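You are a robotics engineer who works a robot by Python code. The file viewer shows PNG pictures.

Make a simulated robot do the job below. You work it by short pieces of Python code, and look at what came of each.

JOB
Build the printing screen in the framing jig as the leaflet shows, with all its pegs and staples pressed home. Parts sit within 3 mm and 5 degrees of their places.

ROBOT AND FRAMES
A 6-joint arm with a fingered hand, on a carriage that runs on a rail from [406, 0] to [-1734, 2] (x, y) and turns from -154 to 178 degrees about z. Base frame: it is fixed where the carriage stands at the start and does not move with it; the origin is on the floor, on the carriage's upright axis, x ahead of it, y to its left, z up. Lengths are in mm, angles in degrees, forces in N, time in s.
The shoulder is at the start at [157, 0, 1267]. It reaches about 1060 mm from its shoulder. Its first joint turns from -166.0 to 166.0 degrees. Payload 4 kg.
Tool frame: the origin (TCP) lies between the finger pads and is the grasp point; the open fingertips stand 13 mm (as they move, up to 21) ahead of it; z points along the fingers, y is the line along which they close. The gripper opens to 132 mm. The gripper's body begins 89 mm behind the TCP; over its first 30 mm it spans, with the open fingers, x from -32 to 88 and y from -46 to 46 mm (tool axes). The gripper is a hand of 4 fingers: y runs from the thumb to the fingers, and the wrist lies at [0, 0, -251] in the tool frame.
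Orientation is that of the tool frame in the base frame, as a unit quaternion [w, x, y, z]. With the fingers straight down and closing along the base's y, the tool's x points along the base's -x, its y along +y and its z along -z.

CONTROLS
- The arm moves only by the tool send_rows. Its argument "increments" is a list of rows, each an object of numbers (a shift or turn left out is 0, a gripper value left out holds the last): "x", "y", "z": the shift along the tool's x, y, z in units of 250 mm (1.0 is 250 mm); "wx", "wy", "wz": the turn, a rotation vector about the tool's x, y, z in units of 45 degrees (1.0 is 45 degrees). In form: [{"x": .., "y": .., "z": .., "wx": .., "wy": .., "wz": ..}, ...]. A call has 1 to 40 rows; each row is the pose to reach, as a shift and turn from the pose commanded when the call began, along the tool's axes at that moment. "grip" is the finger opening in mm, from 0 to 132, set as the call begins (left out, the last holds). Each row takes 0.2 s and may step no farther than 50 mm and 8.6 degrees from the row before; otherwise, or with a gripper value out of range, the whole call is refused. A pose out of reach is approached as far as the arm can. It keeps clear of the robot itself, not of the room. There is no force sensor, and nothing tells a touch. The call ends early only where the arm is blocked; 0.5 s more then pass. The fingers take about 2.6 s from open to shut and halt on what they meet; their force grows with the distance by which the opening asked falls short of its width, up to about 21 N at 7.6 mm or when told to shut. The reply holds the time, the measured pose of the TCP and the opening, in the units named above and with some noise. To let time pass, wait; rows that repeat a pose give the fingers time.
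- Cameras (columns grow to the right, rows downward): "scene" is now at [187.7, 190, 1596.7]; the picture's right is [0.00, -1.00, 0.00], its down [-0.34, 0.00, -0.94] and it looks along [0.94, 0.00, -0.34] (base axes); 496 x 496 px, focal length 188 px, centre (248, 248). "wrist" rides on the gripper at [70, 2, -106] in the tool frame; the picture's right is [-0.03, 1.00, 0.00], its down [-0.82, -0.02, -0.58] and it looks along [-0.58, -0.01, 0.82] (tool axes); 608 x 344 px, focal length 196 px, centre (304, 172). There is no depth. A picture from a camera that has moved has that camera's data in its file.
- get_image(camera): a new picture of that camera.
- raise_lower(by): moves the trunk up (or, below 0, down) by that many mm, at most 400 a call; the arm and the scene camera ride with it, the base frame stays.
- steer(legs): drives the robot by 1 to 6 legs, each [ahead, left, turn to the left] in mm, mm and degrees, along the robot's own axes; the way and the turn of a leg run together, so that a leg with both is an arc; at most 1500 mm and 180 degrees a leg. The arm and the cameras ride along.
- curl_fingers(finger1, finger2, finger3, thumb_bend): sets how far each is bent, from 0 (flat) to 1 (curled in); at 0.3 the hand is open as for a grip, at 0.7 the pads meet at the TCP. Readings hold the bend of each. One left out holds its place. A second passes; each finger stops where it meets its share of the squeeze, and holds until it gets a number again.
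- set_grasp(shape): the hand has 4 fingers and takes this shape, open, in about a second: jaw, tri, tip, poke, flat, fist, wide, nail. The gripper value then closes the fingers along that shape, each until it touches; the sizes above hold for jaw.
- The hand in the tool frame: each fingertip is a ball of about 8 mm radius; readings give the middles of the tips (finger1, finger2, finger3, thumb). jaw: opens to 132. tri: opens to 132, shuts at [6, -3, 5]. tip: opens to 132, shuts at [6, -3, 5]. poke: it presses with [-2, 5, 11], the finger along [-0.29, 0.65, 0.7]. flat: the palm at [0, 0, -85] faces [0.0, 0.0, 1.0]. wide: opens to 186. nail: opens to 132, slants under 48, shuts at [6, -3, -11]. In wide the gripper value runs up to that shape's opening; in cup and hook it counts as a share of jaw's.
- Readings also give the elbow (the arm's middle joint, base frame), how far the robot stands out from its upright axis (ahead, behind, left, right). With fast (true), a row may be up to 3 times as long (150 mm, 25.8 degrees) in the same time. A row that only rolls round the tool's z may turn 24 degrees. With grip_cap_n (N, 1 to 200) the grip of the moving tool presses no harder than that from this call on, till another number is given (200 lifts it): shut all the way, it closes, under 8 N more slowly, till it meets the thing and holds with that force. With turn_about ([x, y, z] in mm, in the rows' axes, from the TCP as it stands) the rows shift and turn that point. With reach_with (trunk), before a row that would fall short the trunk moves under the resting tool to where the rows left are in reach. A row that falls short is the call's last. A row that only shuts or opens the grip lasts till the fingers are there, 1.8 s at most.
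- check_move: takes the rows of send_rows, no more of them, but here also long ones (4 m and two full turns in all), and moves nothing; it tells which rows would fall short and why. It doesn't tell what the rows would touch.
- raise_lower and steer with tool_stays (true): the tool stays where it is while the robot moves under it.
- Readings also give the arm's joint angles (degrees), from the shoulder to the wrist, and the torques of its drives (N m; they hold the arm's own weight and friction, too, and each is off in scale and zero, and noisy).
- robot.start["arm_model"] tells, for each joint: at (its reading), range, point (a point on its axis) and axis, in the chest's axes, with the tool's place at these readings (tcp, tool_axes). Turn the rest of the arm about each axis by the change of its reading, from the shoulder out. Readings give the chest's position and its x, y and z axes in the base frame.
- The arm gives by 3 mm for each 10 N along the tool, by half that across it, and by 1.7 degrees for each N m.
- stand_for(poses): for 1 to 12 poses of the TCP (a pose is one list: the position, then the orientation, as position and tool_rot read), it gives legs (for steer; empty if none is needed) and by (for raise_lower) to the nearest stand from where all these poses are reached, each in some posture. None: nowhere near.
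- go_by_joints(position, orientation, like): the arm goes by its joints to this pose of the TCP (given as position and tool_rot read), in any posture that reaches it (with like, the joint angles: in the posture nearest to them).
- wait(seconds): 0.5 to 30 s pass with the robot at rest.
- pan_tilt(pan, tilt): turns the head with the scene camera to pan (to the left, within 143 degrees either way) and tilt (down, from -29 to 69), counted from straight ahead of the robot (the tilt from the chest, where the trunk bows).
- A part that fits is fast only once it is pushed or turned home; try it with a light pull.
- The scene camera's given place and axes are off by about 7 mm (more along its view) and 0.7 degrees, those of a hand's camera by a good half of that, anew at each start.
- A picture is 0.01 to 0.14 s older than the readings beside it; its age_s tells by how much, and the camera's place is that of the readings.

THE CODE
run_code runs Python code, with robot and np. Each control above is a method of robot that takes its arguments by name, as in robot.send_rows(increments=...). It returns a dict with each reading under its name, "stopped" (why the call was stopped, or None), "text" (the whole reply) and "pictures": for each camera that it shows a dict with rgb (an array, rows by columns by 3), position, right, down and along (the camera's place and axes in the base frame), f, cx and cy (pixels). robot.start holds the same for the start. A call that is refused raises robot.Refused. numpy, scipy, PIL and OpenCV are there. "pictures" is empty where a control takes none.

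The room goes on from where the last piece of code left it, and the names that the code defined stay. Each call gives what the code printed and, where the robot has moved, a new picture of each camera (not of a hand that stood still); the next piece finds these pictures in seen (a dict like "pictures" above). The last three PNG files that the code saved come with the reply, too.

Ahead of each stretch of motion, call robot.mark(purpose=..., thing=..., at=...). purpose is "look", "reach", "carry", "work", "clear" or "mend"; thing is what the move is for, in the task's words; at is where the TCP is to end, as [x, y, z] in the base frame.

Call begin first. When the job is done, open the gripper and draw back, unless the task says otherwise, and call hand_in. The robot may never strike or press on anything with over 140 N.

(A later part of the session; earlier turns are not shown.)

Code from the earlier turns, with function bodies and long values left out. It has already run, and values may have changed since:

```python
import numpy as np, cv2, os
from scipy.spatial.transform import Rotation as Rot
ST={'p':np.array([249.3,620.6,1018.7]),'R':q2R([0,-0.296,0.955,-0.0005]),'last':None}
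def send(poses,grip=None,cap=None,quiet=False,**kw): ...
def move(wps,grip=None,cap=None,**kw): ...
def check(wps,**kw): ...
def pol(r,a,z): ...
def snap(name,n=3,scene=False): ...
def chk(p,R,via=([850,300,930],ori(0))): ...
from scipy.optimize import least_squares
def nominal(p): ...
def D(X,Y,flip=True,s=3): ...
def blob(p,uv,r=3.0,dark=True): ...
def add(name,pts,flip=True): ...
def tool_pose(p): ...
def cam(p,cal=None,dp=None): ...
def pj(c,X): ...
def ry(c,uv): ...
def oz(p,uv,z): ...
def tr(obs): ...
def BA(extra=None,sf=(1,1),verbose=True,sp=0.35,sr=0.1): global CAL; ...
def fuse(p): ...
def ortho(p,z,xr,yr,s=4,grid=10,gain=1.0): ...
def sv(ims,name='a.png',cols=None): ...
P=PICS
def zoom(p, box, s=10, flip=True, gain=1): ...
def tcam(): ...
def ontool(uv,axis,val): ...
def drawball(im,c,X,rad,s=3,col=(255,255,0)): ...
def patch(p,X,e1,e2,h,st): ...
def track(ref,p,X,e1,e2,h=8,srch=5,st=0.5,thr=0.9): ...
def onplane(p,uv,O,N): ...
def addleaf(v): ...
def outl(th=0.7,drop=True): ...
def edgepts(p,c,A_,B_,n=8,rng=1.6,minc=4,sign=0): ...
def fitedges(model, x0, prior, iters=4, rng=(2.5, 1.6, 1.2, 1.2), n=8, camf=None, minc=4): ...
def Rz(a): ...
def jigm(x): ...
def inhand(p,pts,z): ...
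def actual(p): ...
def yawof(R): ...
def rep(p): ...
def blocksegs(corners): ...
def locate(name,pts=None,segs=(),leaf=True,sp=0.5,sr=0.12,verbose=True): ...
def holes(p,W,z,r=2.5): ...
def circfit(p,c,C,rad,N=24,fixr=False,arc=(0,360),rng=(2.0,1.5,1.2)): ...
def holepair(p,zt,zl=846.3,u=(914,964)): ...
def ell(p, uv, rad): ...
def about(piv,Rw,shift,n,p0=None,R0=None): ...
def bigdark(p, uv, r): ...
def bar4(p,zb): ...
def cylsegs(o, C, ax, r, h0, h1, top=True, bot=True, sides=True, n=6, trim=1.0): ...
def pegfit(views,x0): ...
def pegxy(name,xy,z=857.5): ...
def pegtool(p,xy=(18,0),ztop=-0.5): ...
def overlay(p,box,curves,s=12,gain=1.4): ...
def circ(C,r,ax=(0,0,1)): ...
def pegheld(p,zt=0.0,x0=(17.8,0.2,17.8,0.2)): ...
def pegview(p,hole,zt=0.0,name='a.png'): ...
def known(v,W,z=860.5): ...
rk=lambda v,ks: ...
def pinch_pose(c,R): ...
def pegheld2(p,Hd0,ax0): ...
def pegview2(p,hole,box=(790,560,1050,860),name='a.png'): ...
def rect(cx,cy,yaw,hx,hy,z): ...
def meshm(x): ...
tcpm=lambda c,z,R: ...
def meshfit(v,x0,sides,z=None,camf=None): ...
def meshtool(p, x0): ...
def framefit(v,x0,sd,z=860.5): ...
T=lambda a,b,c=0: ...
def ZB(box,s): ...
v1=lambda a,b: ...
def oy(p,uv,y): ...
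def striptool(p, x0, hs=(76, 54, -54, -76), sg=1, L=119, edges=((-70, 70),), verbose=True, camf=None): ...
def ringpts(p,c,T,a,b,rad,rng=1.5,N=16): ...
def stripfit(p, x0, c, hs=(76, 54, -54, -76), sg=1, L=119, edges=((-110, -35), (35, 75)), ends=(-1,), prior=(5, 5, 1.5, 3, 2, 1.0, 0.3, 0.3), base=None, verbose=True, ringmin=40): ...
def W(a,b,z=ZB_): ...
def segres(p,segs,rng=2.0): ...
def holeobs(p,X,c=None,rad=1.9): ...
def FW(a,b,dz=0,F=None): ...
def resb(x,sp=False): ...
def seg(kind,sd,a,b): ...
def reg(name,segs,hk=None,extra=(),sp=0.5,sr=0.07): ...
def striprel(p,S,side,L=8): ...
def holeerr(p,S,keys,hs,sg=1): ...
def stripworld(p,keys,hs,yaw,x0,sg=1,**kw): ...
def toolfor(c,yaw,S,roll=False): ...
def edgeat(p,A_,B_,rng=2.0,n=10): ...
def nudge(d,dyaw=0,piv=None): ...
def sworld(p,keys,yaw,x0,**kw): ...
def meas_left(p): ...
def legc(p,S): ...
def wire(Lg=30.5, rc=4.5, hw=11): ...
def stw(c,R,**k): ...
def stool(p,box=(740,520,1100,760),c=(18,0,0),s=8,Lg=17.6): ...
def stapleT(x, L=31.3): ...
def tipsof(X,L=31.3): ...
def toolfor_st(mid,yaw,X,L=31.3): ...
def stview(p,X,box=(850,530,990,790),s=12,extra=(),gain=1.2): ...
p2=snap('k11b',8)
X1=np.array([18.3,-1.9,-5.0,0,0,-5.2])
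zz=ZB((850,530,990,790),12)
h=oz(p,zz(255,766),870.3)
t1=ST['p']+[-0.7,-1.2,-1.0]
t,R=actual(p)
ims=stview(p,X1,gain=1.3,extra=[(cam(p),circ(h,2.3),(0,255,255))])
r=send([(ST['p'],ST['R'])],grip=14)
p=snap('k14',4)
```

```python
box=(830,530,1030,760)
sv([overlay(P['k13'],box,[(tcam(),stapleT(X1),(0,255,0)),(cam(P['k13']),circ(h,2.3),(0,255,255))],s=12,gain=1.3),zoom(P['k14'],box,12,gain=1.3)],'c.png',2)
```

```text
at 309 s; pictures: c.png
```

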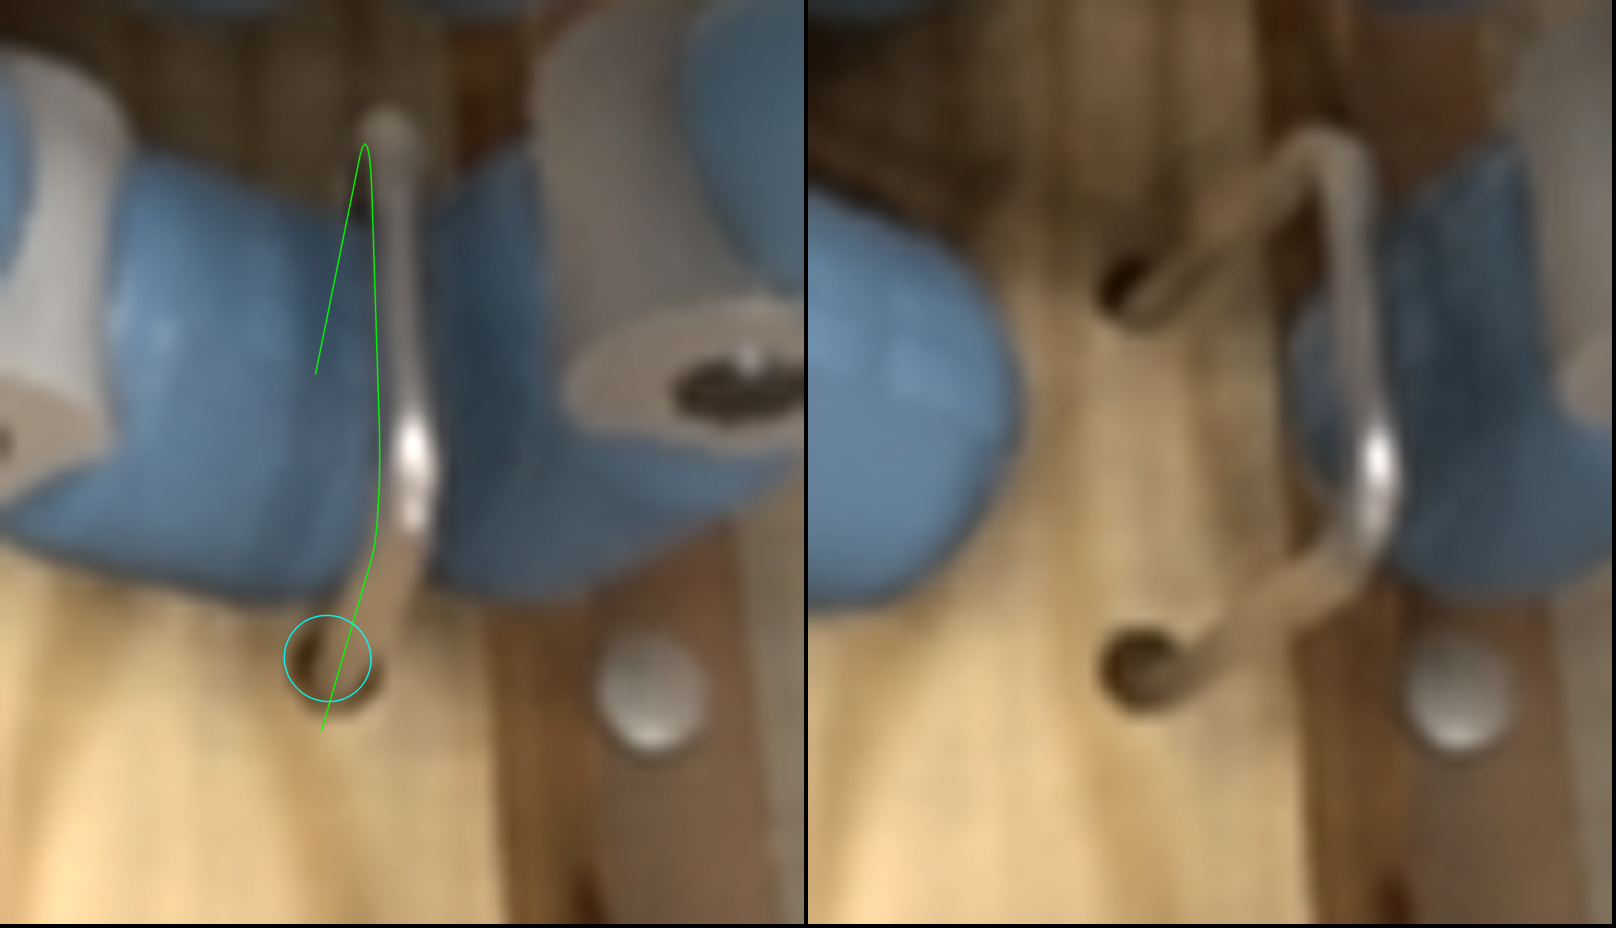

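```python
robot.mark(purpose='mend',thing='staple',at=[854,211,890])
r=send([(ST['p'],ST['R'])]*2,grip=1.0,cap=10);print(r['fingertips'])
p=snap('k15',4); fuse(p); rep(p)
sv([zoom(P['k14'],box,12,gain=1.3),zoom(p,box,12,gain=1.3)],'c.png',2)
```

```text
t 310.2 cmd [855.1 211.  886.4] err [-1.2 -0.7 -1.8] rot err [-0.17  0.23 -0.19] w 0.0 stopped None
[[17.8, 6.3, 4.6], [-17.3, 5.6, 4.7], [-17.9, -5.0, 4.2], [17.9, -4.0, 5.3]]
actual [853.93 210.23 885.4 ] rot err [-0.08  0.16 -0.11] yaw 0.19 pos err [-1.16 -0.77 -0.98]
at 310 s; pictures: scene, wrist, c.png
```

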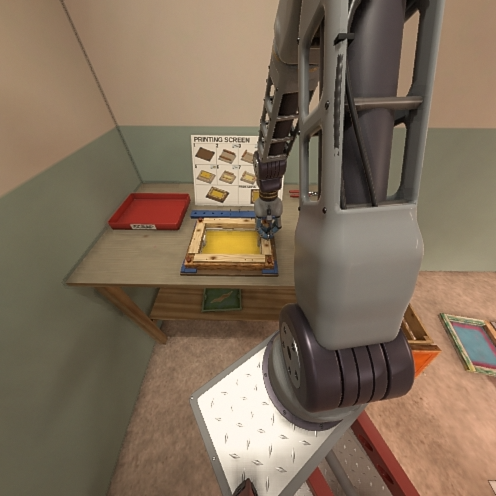

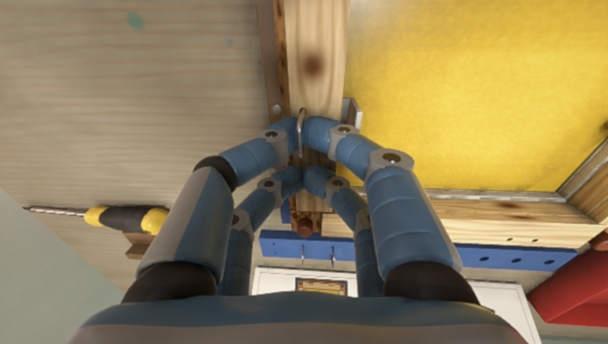

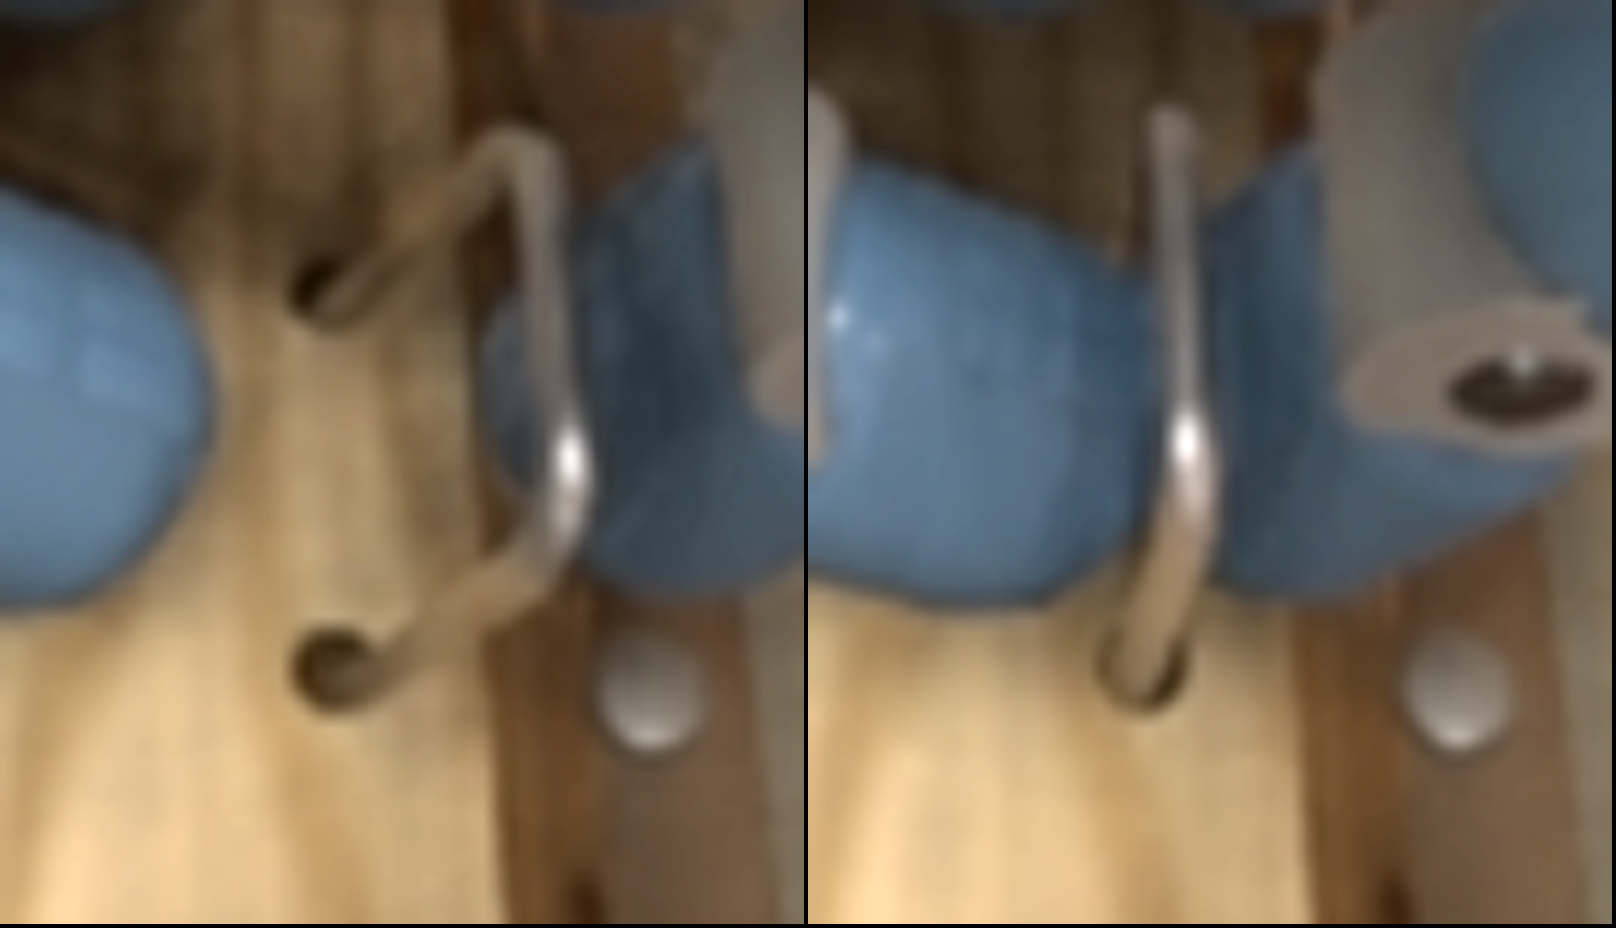

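```python
def leafrect(q,yr,sr,s=8,gain=1.2):
    # leaflet plane: x=1108+0.583*(z-824.5); coords: y and slope distance
    n=np.hypot(0.583,1);ss=np.arange(sr[1]*s,sr[0]*s,-1)/s;ys=np.arange(yr[1]*s,yr[0]*s,-1)/s
    Z=824.5+ss[:,None]/n+0*ys[None];X=np.stack([1108+0.583*(Z-824.5),ys[None]+0*Z,Z],-1)
    uv=(pj(cam(q),X)-0.5).astype(np.float32);return np.clip(cv2.remap(q['rgb'],uv[...,0],uv[...,1],cv2.INTER_CUBIC)*gain,0,255).astype(np.uint8)
sv([leafrect(P['k3'],(125,235),(100,215),8),leafrect(P['leaf2'],(125,235),(100,215),8),leafrect(P['lb4b'],(360,490),(0,105),7),leafrect(P['w1'],(360,490),(0,105),7)],'a.png',2)
sv([zoom(P['rack1'],(1040,300,1110,345),25),zoom(P['leaf1'],(0,0,1824,1032),2)],'b.png',2)
```

```text
at 310 s; pictures: a.png
```

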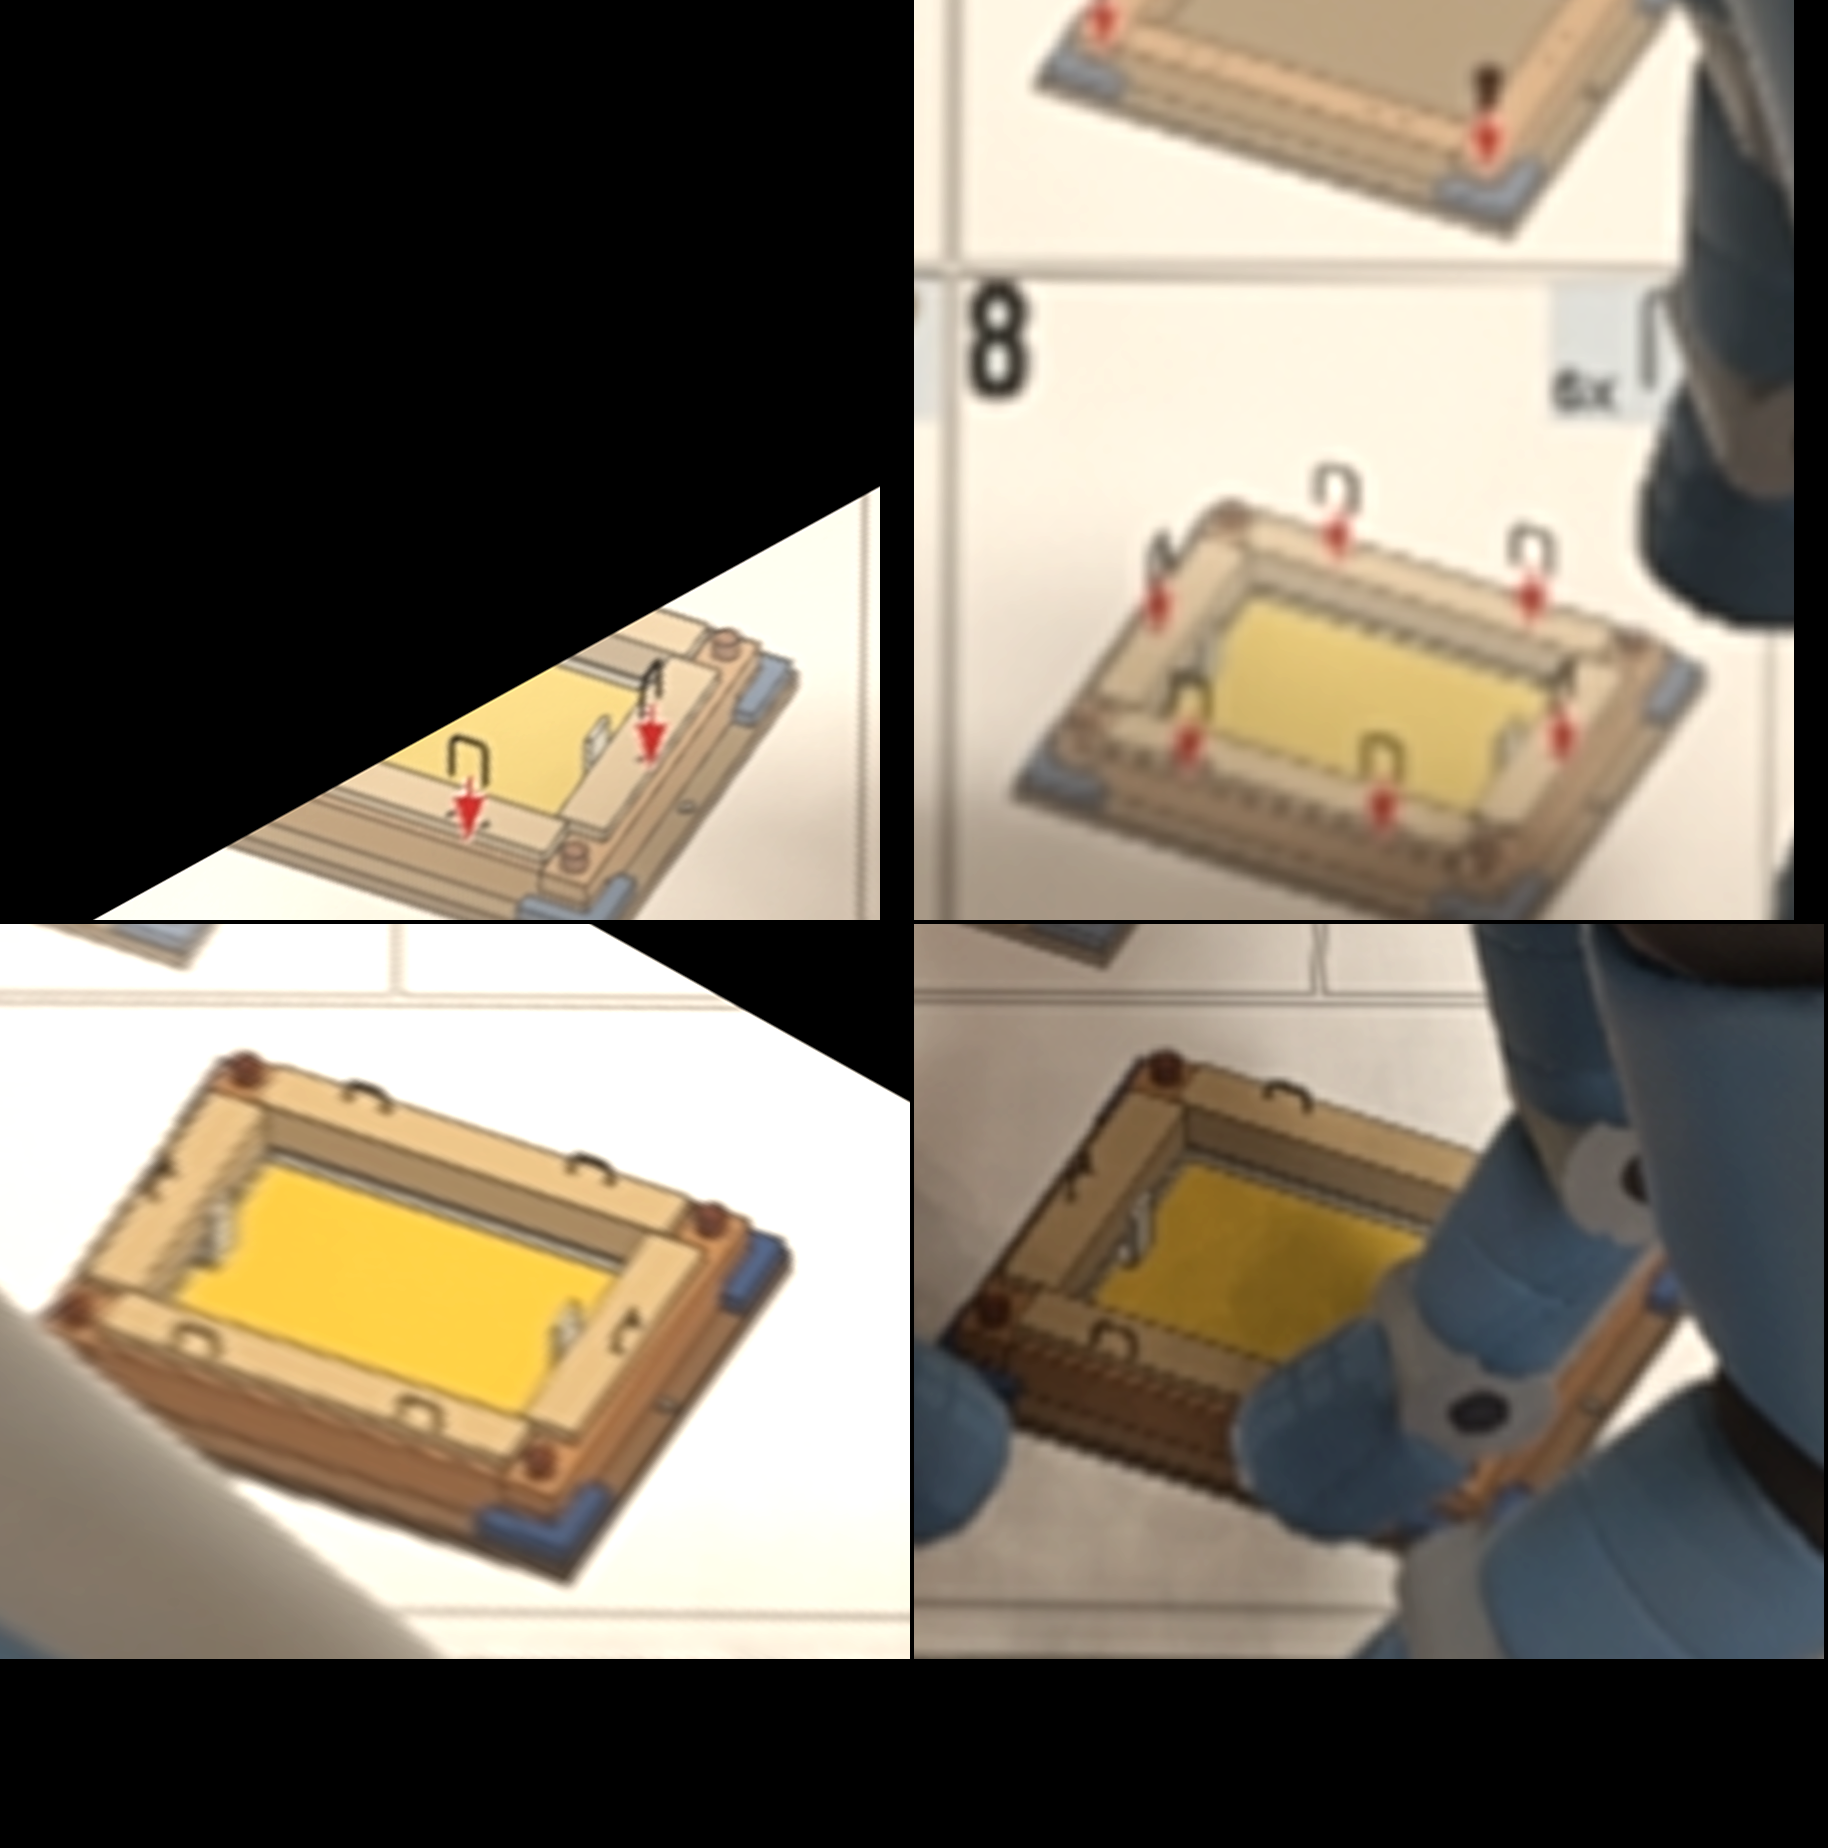

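```python
robot.mark(purpose='work',thing='staple',at=[854,210,893])
r=move([(ST['p']+[0,0.3,5.5],None,1.5)],grip=6);print(r['fingertips'])
p=snap('k16',4); fuse(p); rep(p)
sv([zoom(P['k15'],box,12,gain=1.3),zoom(p,box,12,gain=1.3)],'c.png',2)
```

```text
t 311.9 cmd [855.1 211.3 891.9] err [-1.1 -0.8 -1. ] rot err [-0.17  0.23 -0.19] w 6.9 stopped None
[[17.9, 10.9, 5.0], [-17.9, 10.9, 5.8], [-17.0, -11.3, 5.1], [18.1, -10.3, 5.2]]
actual [854.07 210.34 890.7 ] rot err [-0.1   0.17 -0.11] yaw 0.19 pos err [-1.02 -0.96 -1.19]
at 312 s; pictures: scene, wrist, c.png
```

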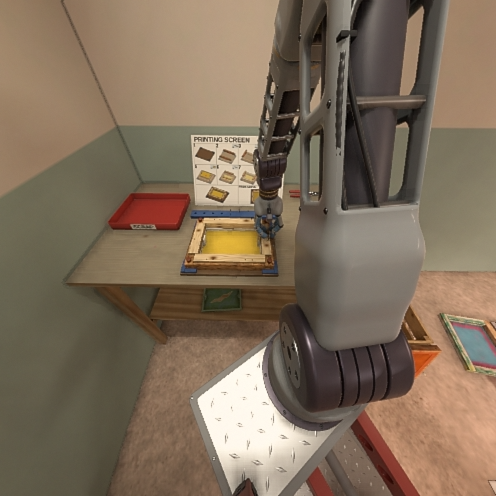

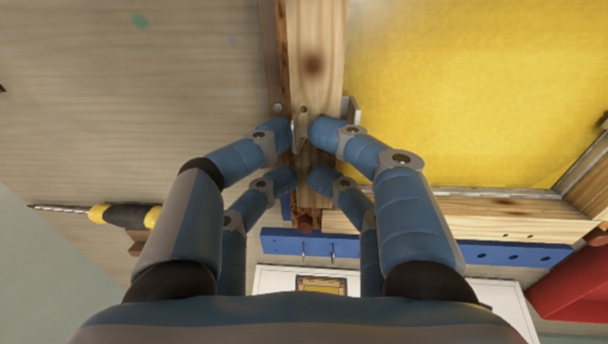

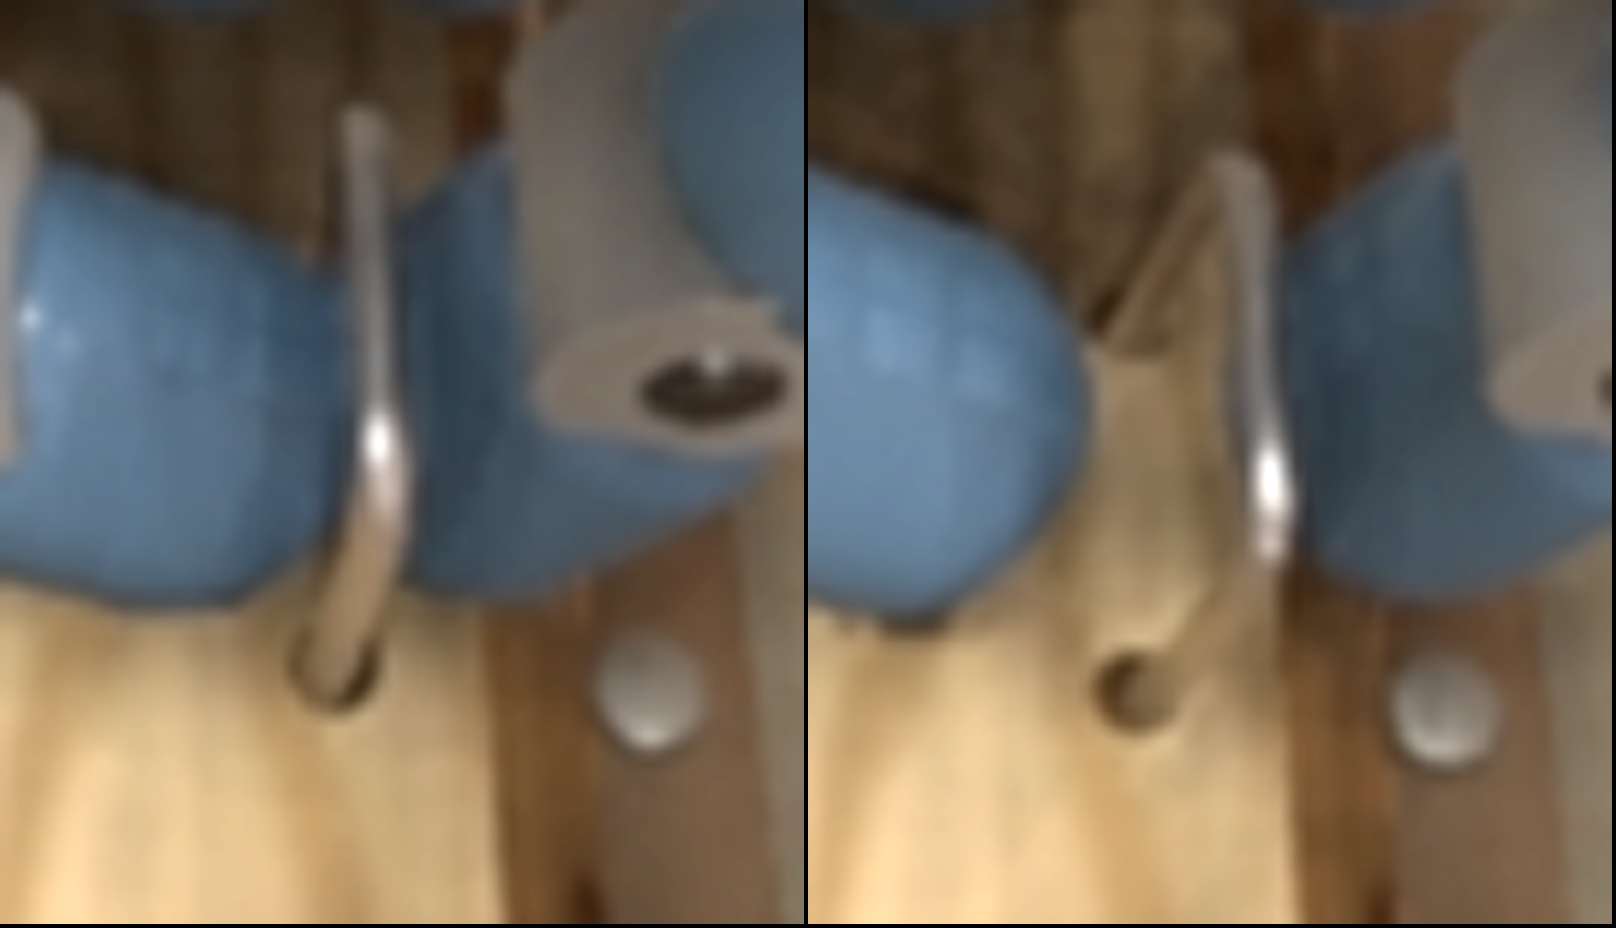

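```python
r=move([(ST['p']+[0,0.3,12.0],None,2.5)]);print(r['fingertips'])
p0=snap('k17',3); fuse(p0); rep(p0)
sv([zoom(P['k16'],box,12,gain=1.3),zoom(p0,box,12,gain=1.3)],'c.png',2)
```

```text
t 313.5 cmd [855.1 211.6 903.9] err [ 0.2 -1.4 -1.2] rot err [-0.17  0.23 -0.19] w 6.9 stopped None
[[17.9, 10.9, 5.0], [-17.9, 10.9, 5.8], [-17.0, -11.3, 5.1], [18.1, -10.3, 5.2]]
actual [854.7  210.77 902.83] rot err [-0.03  0.18 -0.11] yaw 0.19 pos err [-0.39 -0.83 -1.06]
at 313 s; pictures: scene, wrist, c.png
```

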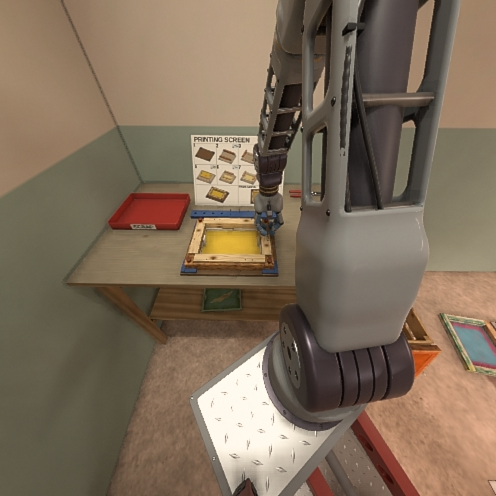

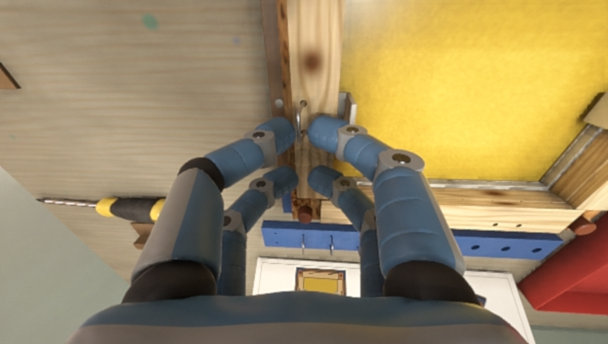

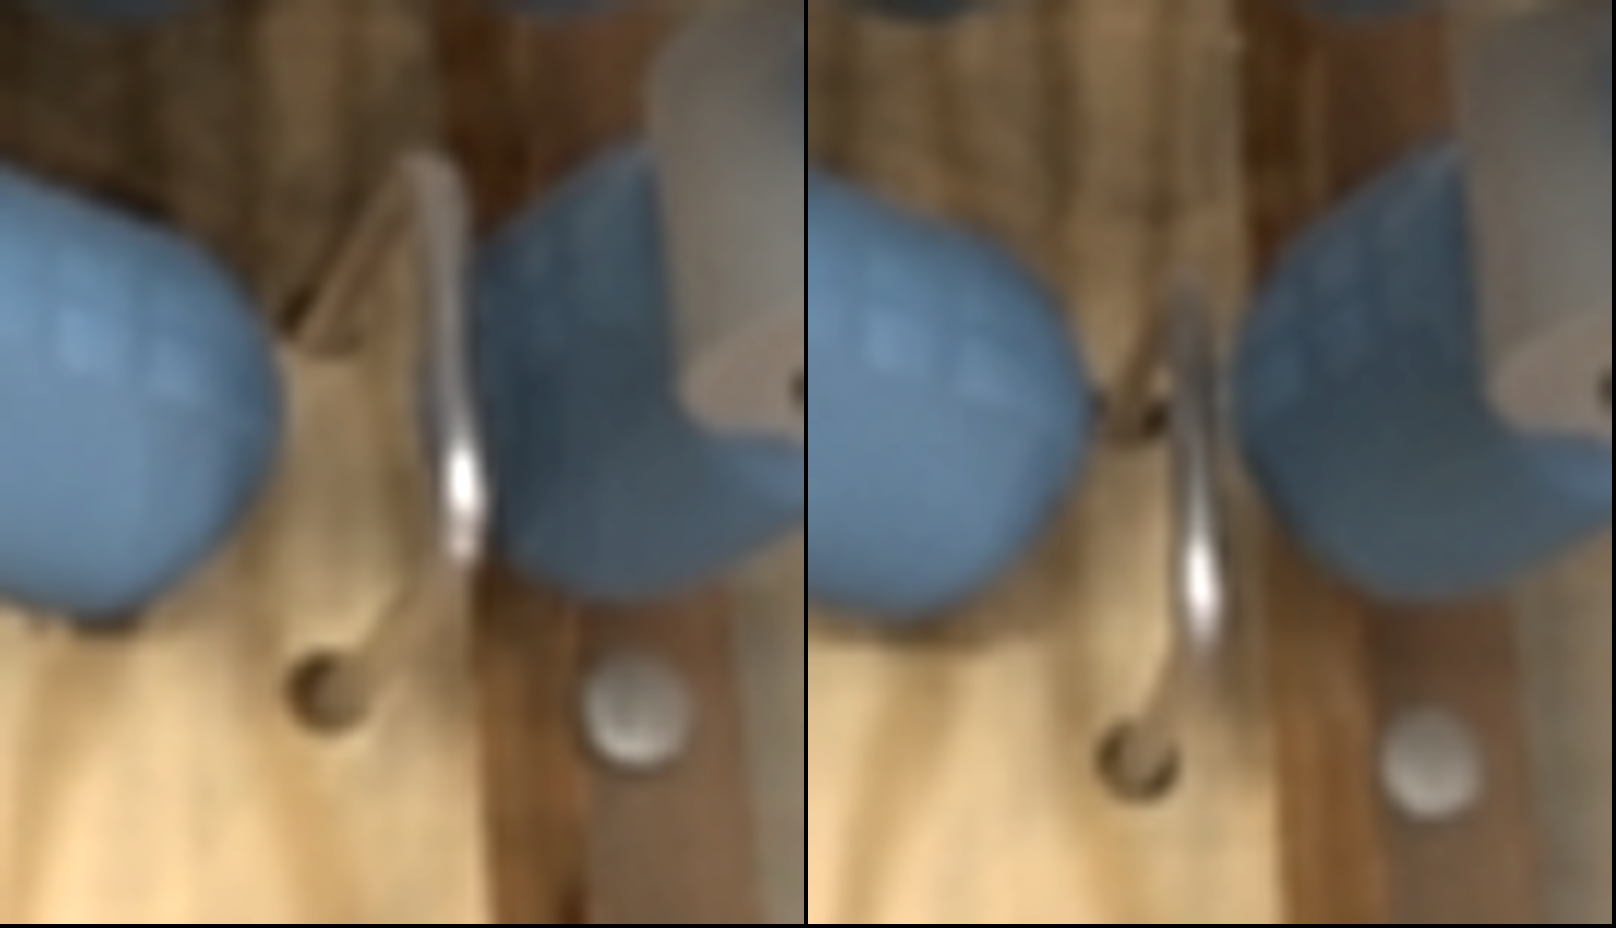

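```python
r=send([(ST['p'],ST['R'])]*3,grip=0,cap=10);print(r['fingertips'])
p=snap('k18',4); fuse(p); rep(p)
sv([zoom(P['k17'],box,12,gain=1.3),zoom(p,box,12,gain=1.3)],'c.png',2)
```

```text
t 314.7 cmd [855.1 211.6 903.9] err [-0.9 -0.9  0.6] rot err [-0.17  0.23 -0.19] w 0.0 stopped None
[[18.5, 2.1, 3.2], [-18.5, 5.7, 4.4], [-18.2, -6.2, 4.0], [18.0, -6.0, 4.3]]
actual [854.2  211.53 904.84] rot err [-0.06  0.21 -0.1 ] yaw 0.19 pos err [-0.89 -0.07  0.96]
at 315 s; pictures: scene, wrist, c.png
```

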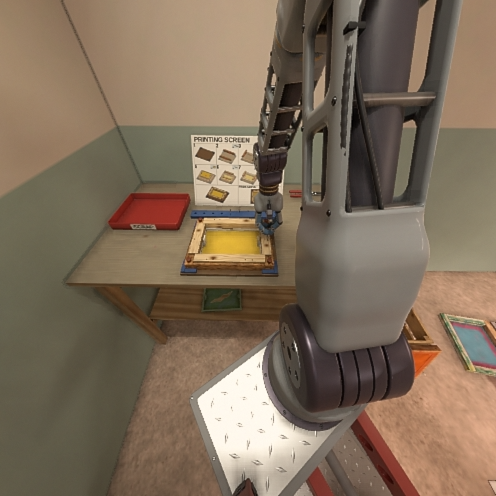

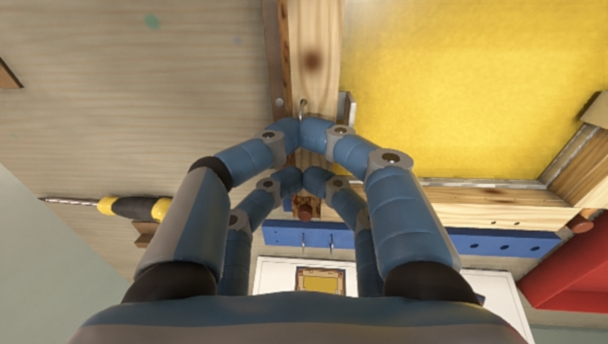

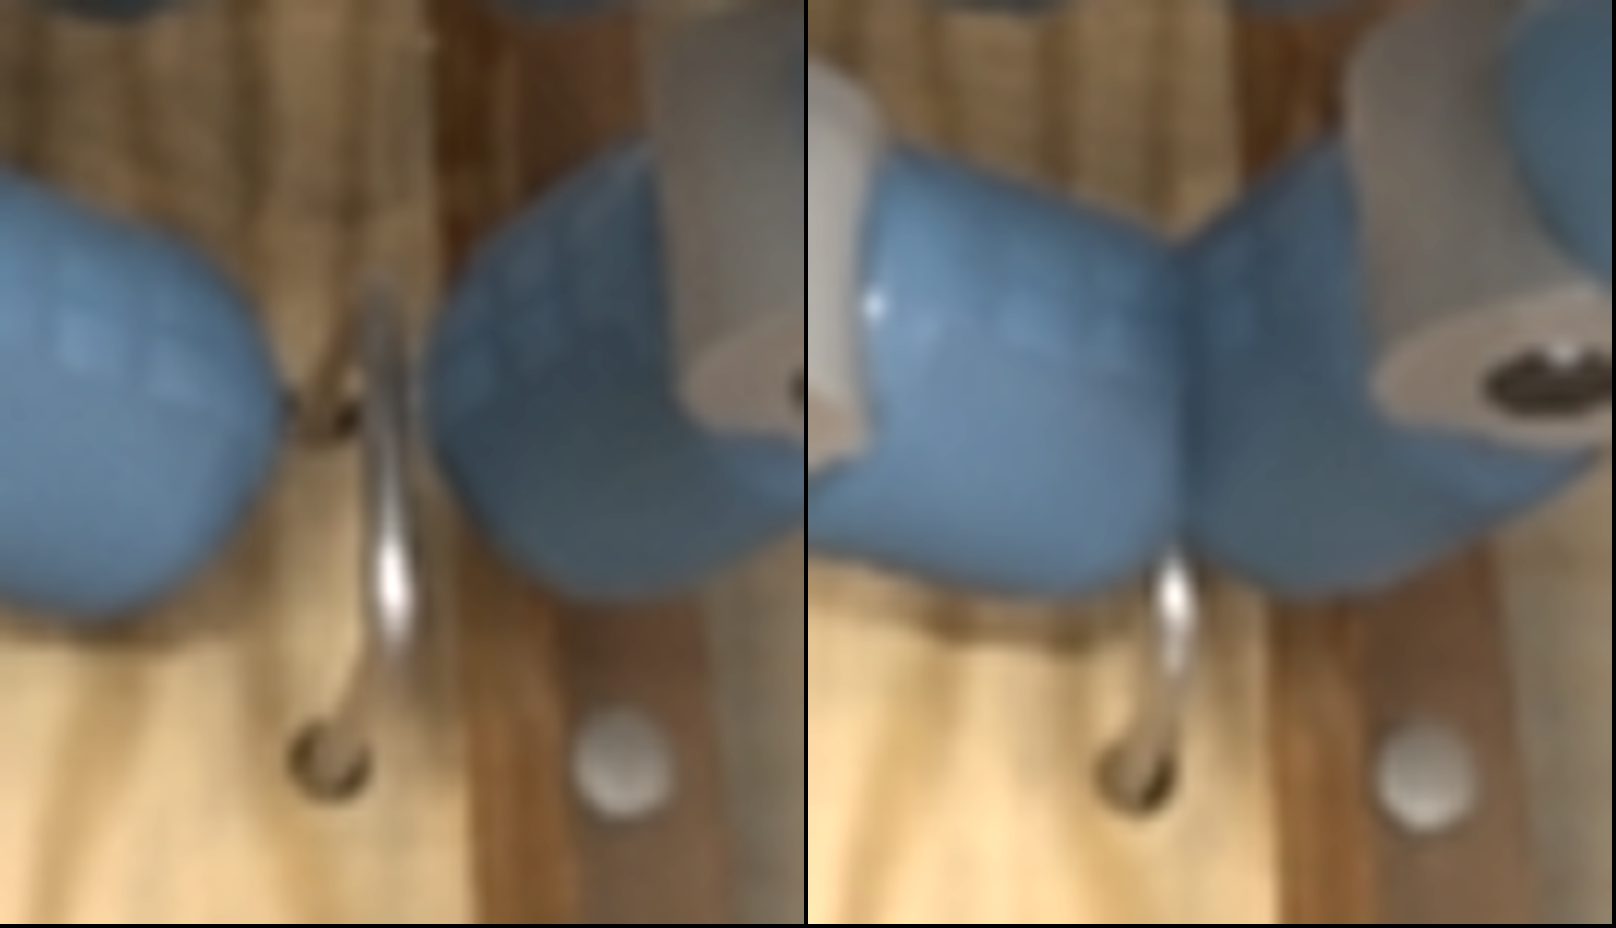

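```python
r=move([(ST['p']+[0.3,0,-8.0],None,1.5)],grip=0,cap=200);print(r['fingertips'],r['joint torques'])
p=snap('k19',4); fuse(p); rep(p)
sv([zoom(P['k18'],box,12,gain=1.3),zoom(p,box,12,gain=1.3)],'c.png',2)
```

```text
t 316.2 cmd [855.4 211.6 895.9] err [-0.5 -0.5  7.1] rot err [-0.29  0.46 -0.2 ] w 0.8 stopped None
[[19.1, 1.4, 2.7], [-18.1, 5.2, 5.5], [-18.3, -5.5, 4.9], [18.1, -7.5, 3.9]] [-2.67, -14.55, 0.59, -4.59, 0.04, -1.08, 0.18]
actual [855.54 211.45 903.63] rot err [-0.14  0.46 -0.13] yaw 0.16 pos err [ 0.15 -0.15  7.75]
at 316 s; pictures: scene, wrist, c.png
```

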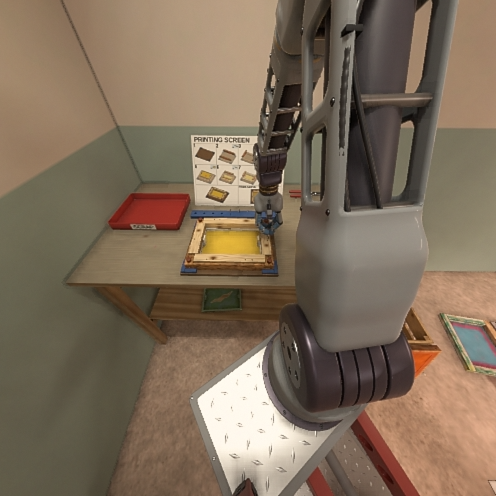

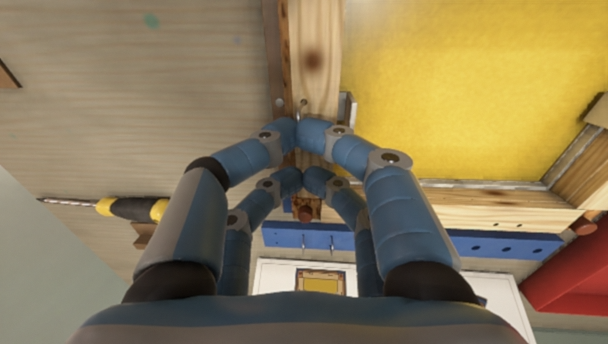

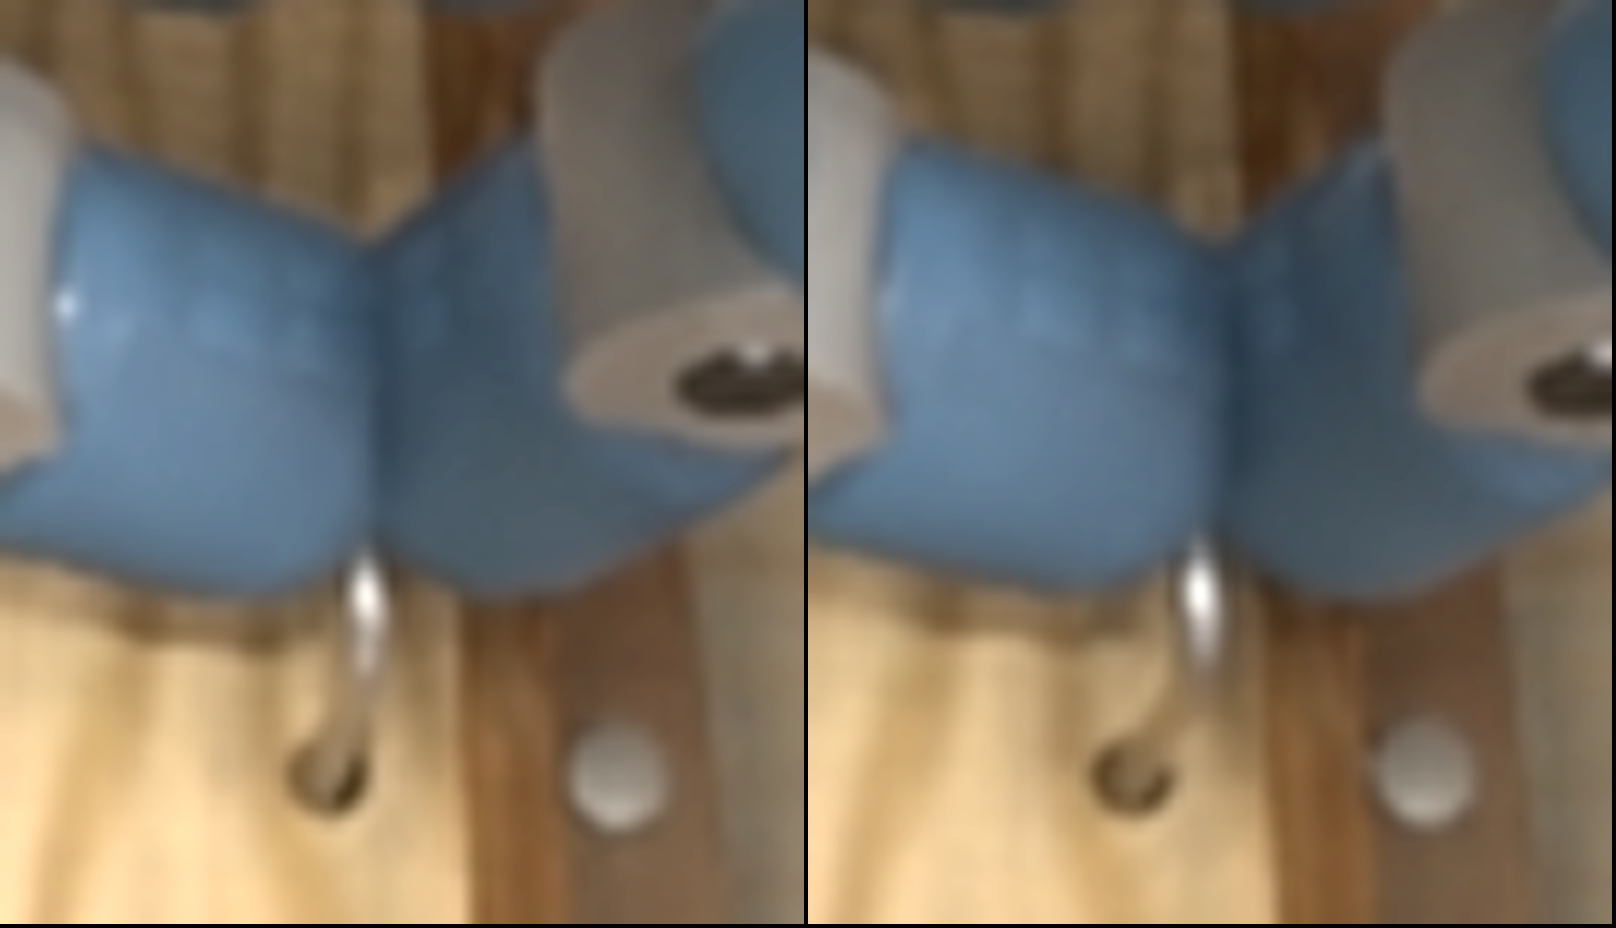

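```python
box=(830,530,1030,760);zz=ZB(box,12)
picks={'k14':dict(hn=(335,668),hf=(335,290),cf=(535,190),cn=(572,500),ln=(450,625),lf=(420,225),top=(512,127)),
'k16':dict(hn=(329,692),hf=(322,322),cf=(440,210),cn=(463,510),ln=(410,620),lf=(360,250),top=(425,152)),
'k17':dict(hn=(329,763),hf=(322,410),cf=(382,340),cn=(393,600),ln=(360,710),lf=(335,360),top=(375,272))}
ims=[]
for k,d in picks.items():
    q=P[k];c=cam(q);hn=oz(q,zz(*d['hn']),870.3);hf=oz(q,zz(*d['hf']),870.3);print(k,hn.round(1),hf.round(1))
    def Wm(x,L=32.5):
        # x: crown centre dx,dy,height, lean, yaw
        Rr=Rot.from_euler('xz',[x[3],x[4]],degrees=True);w=wire(Lg=L)[:,[1,0,2]]*[1,1,-1]
        return Rr.apply(w)+[(hn[0]+hf[0])/2+x[0],(hn[1]+hf[1])/2+x[1],870.3+x[2]]
    def dist(uvs,pt):
        a=uvs[:-1];b=uvs[1:];t=np.clip(((pt-a)*(b-a)).sum(1)/np.maximum(((b-a)**2).sum(1),1e-9),0,1);return np.linalg.norm(a+(b-a)*t[:,None]-pt,axis=1).min()
    def res(x):
        w=Wm(x);uv=pj(c,w);n=len(w)//2
        o=[dist(uv[n-2:n+2],np.array(zz(*d[kk]))) for kk in('cf','cn')]+[dist(uv[:3],np.array(zz(*d['lf']))),dist(uv[-3:],np.array(zz(*d['ln'])))]
        o.append(uv[:n,1].max()+1.5*196/125-zz(*d['top'])[1]);return np.r_[np.array(o)/0.3,x[0]/0.4]
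    s_=least_squares(res,[0,-4,22,10,0]);x=s_.x;w=Wm(x);print(x.round(2),s_.fun.round(1),'tips rel holes far',(w[0]-hf).round(1),'near',(w[-1]-hn).round(1))
    ims.append(overlay(q,box,[(c,w,(0,255,0)),(c,circ(hn,2.3),(0,255,255)),(c,circ(hf,2.3),(0,255,255))],s=9,gain=1.3))
sv(ims,'a.png',3)
```

```text
k14 [824.7 209.4 870.3] [846.8 209.  870.3]
[-1.2  -9.34 20.13 27.82  2.36] [ 1.3  4.8  0.2  0.  -3.  -3. ] tips rel holes far [-1.9  6.4 -8.6] near [-1.7  5.2 -8.6]
k16 [825.2 209.4 870.3] [847.4 209.5 870.3]
[-0.99 -4.93 21.88 16.96  2.11] [ 1.3  3.7  0.3  0.5 -2.  -2.5] tips rel holes far [-1.5  4.9 -9.2] near [-1.2  4.2 -9.2]
k17 [825.5 209.1 870.3] [847.8 209.3 870.3]
[-0.35 -2.19 19.55  8.94  1.16] [ 0.2  1.3  0.2  0.3 -1.1 -0.9] tips rel holes far [ -0.6   3.  -12.6] near [ -0.3   2.7 -12.6]
at 316 s; pictures: a.png
```

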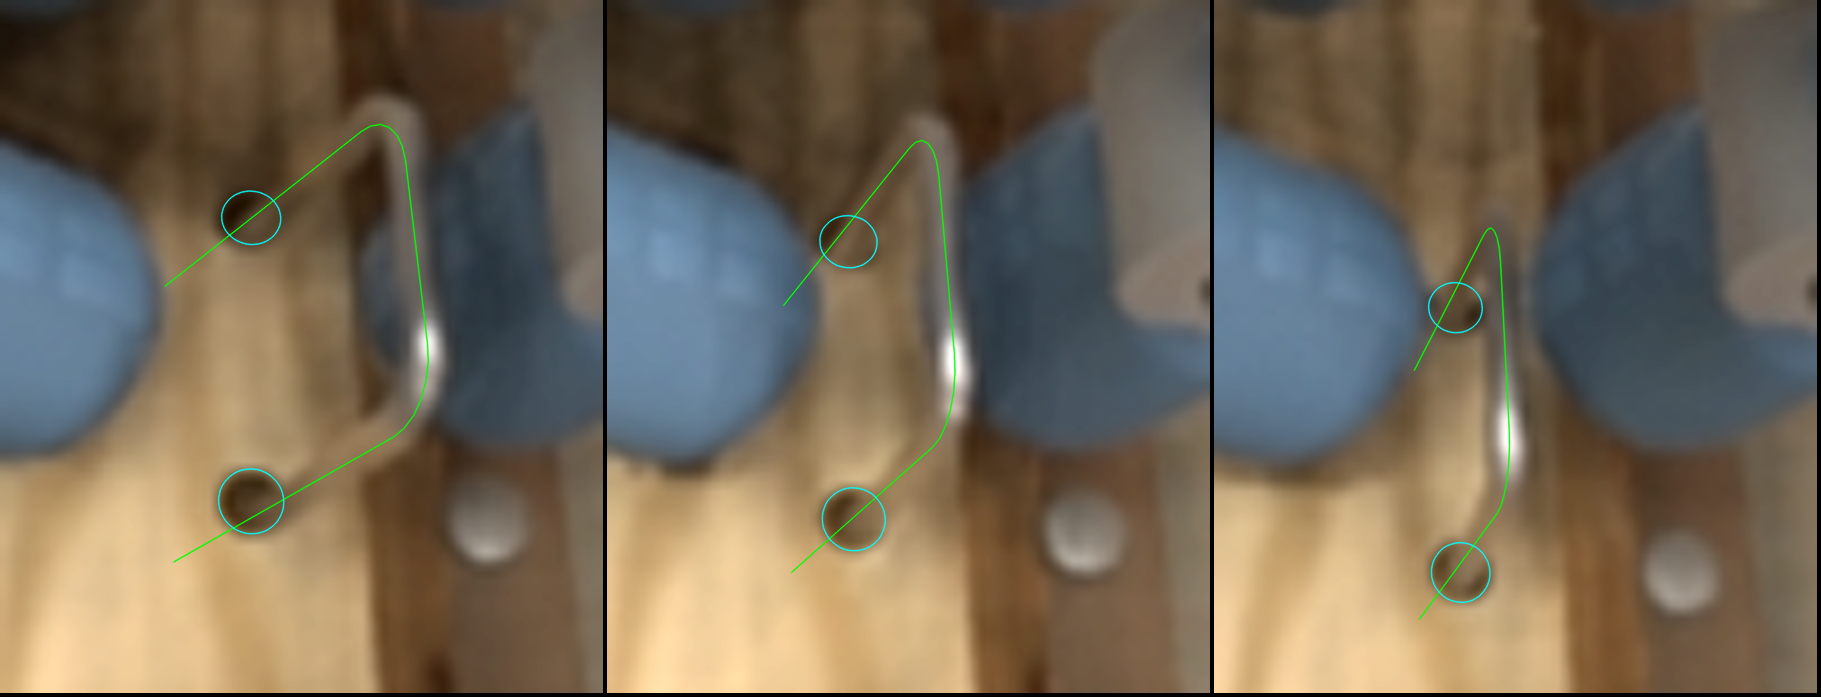

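```python
for k in('k11b','k14','k17','k19'):
    q=P[k]
    a=edgeat(q,(778,194.3,861.2),(820,194.3,861.2));b=edgeat(q,(778,201.3,870.3),(820,201.3,870.3));c_=edgeat(q,(778,233.5,870.3),(815,233.5,870.3))
    print(k,'bar outer',a,'\n  strip outer',b,'\n  strip inner',c_)
sv([np.rot90(ortho(P[k],861.2,(775,850),(180,240),12,5,gain=1.3),-1).copy() for k in('k17','k19')],'a.png',2)
```

```text
k11b bar outer [194.5 195.5 194.2 194.6 195.5 194.4 194.7 194.4 194.7 194.7] 
  strip outer [201.4 201.4 201.5 201.4 201.5 201.5 201.4 201.6 201.5 201.8] 
  strip inner [233.4 233.3 233.  233.4 233.4 233.6 233.4 233.7 233.5]
k14 bar outer [194.5 193.7 194.6 194.4 194.1 194.2 194.2 194.4] 
  strip outer [200.9 201.  201.  201.  201.1 201.1 201.2 201.2 201.2 201.3] 
  strip inner [232.9 232.9 233.1 233.1 233.  233.  233.2 233.2 233.2 233.3]
k17 bar outer [193.4 194.  193.3 193.6 194.8 193.9 193.5 193.8 194.2] 
  strip outer [200.7 200.5 200.8 200.6 200.7 200.7 200.6 200.9 200.8 201. ] 
  strip inner [232.7 232.8 233.4 232.5 232.8 232.7 232.9 232.9 233.  232.9]
k19 bar outer [194.6 194.6 194.7 195.4 194.8 194.4 194.8 194.6 195.3] 
  strip outer [201.7 201.6 201.7 201.6 201.6 201.8 201.7 201.6 201.8 201.8] 
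  strip inner [232.5 233.7 233.4 233.8 233.8 233.9 233.8 234. ]
at 316 s; pictures: a.png
```

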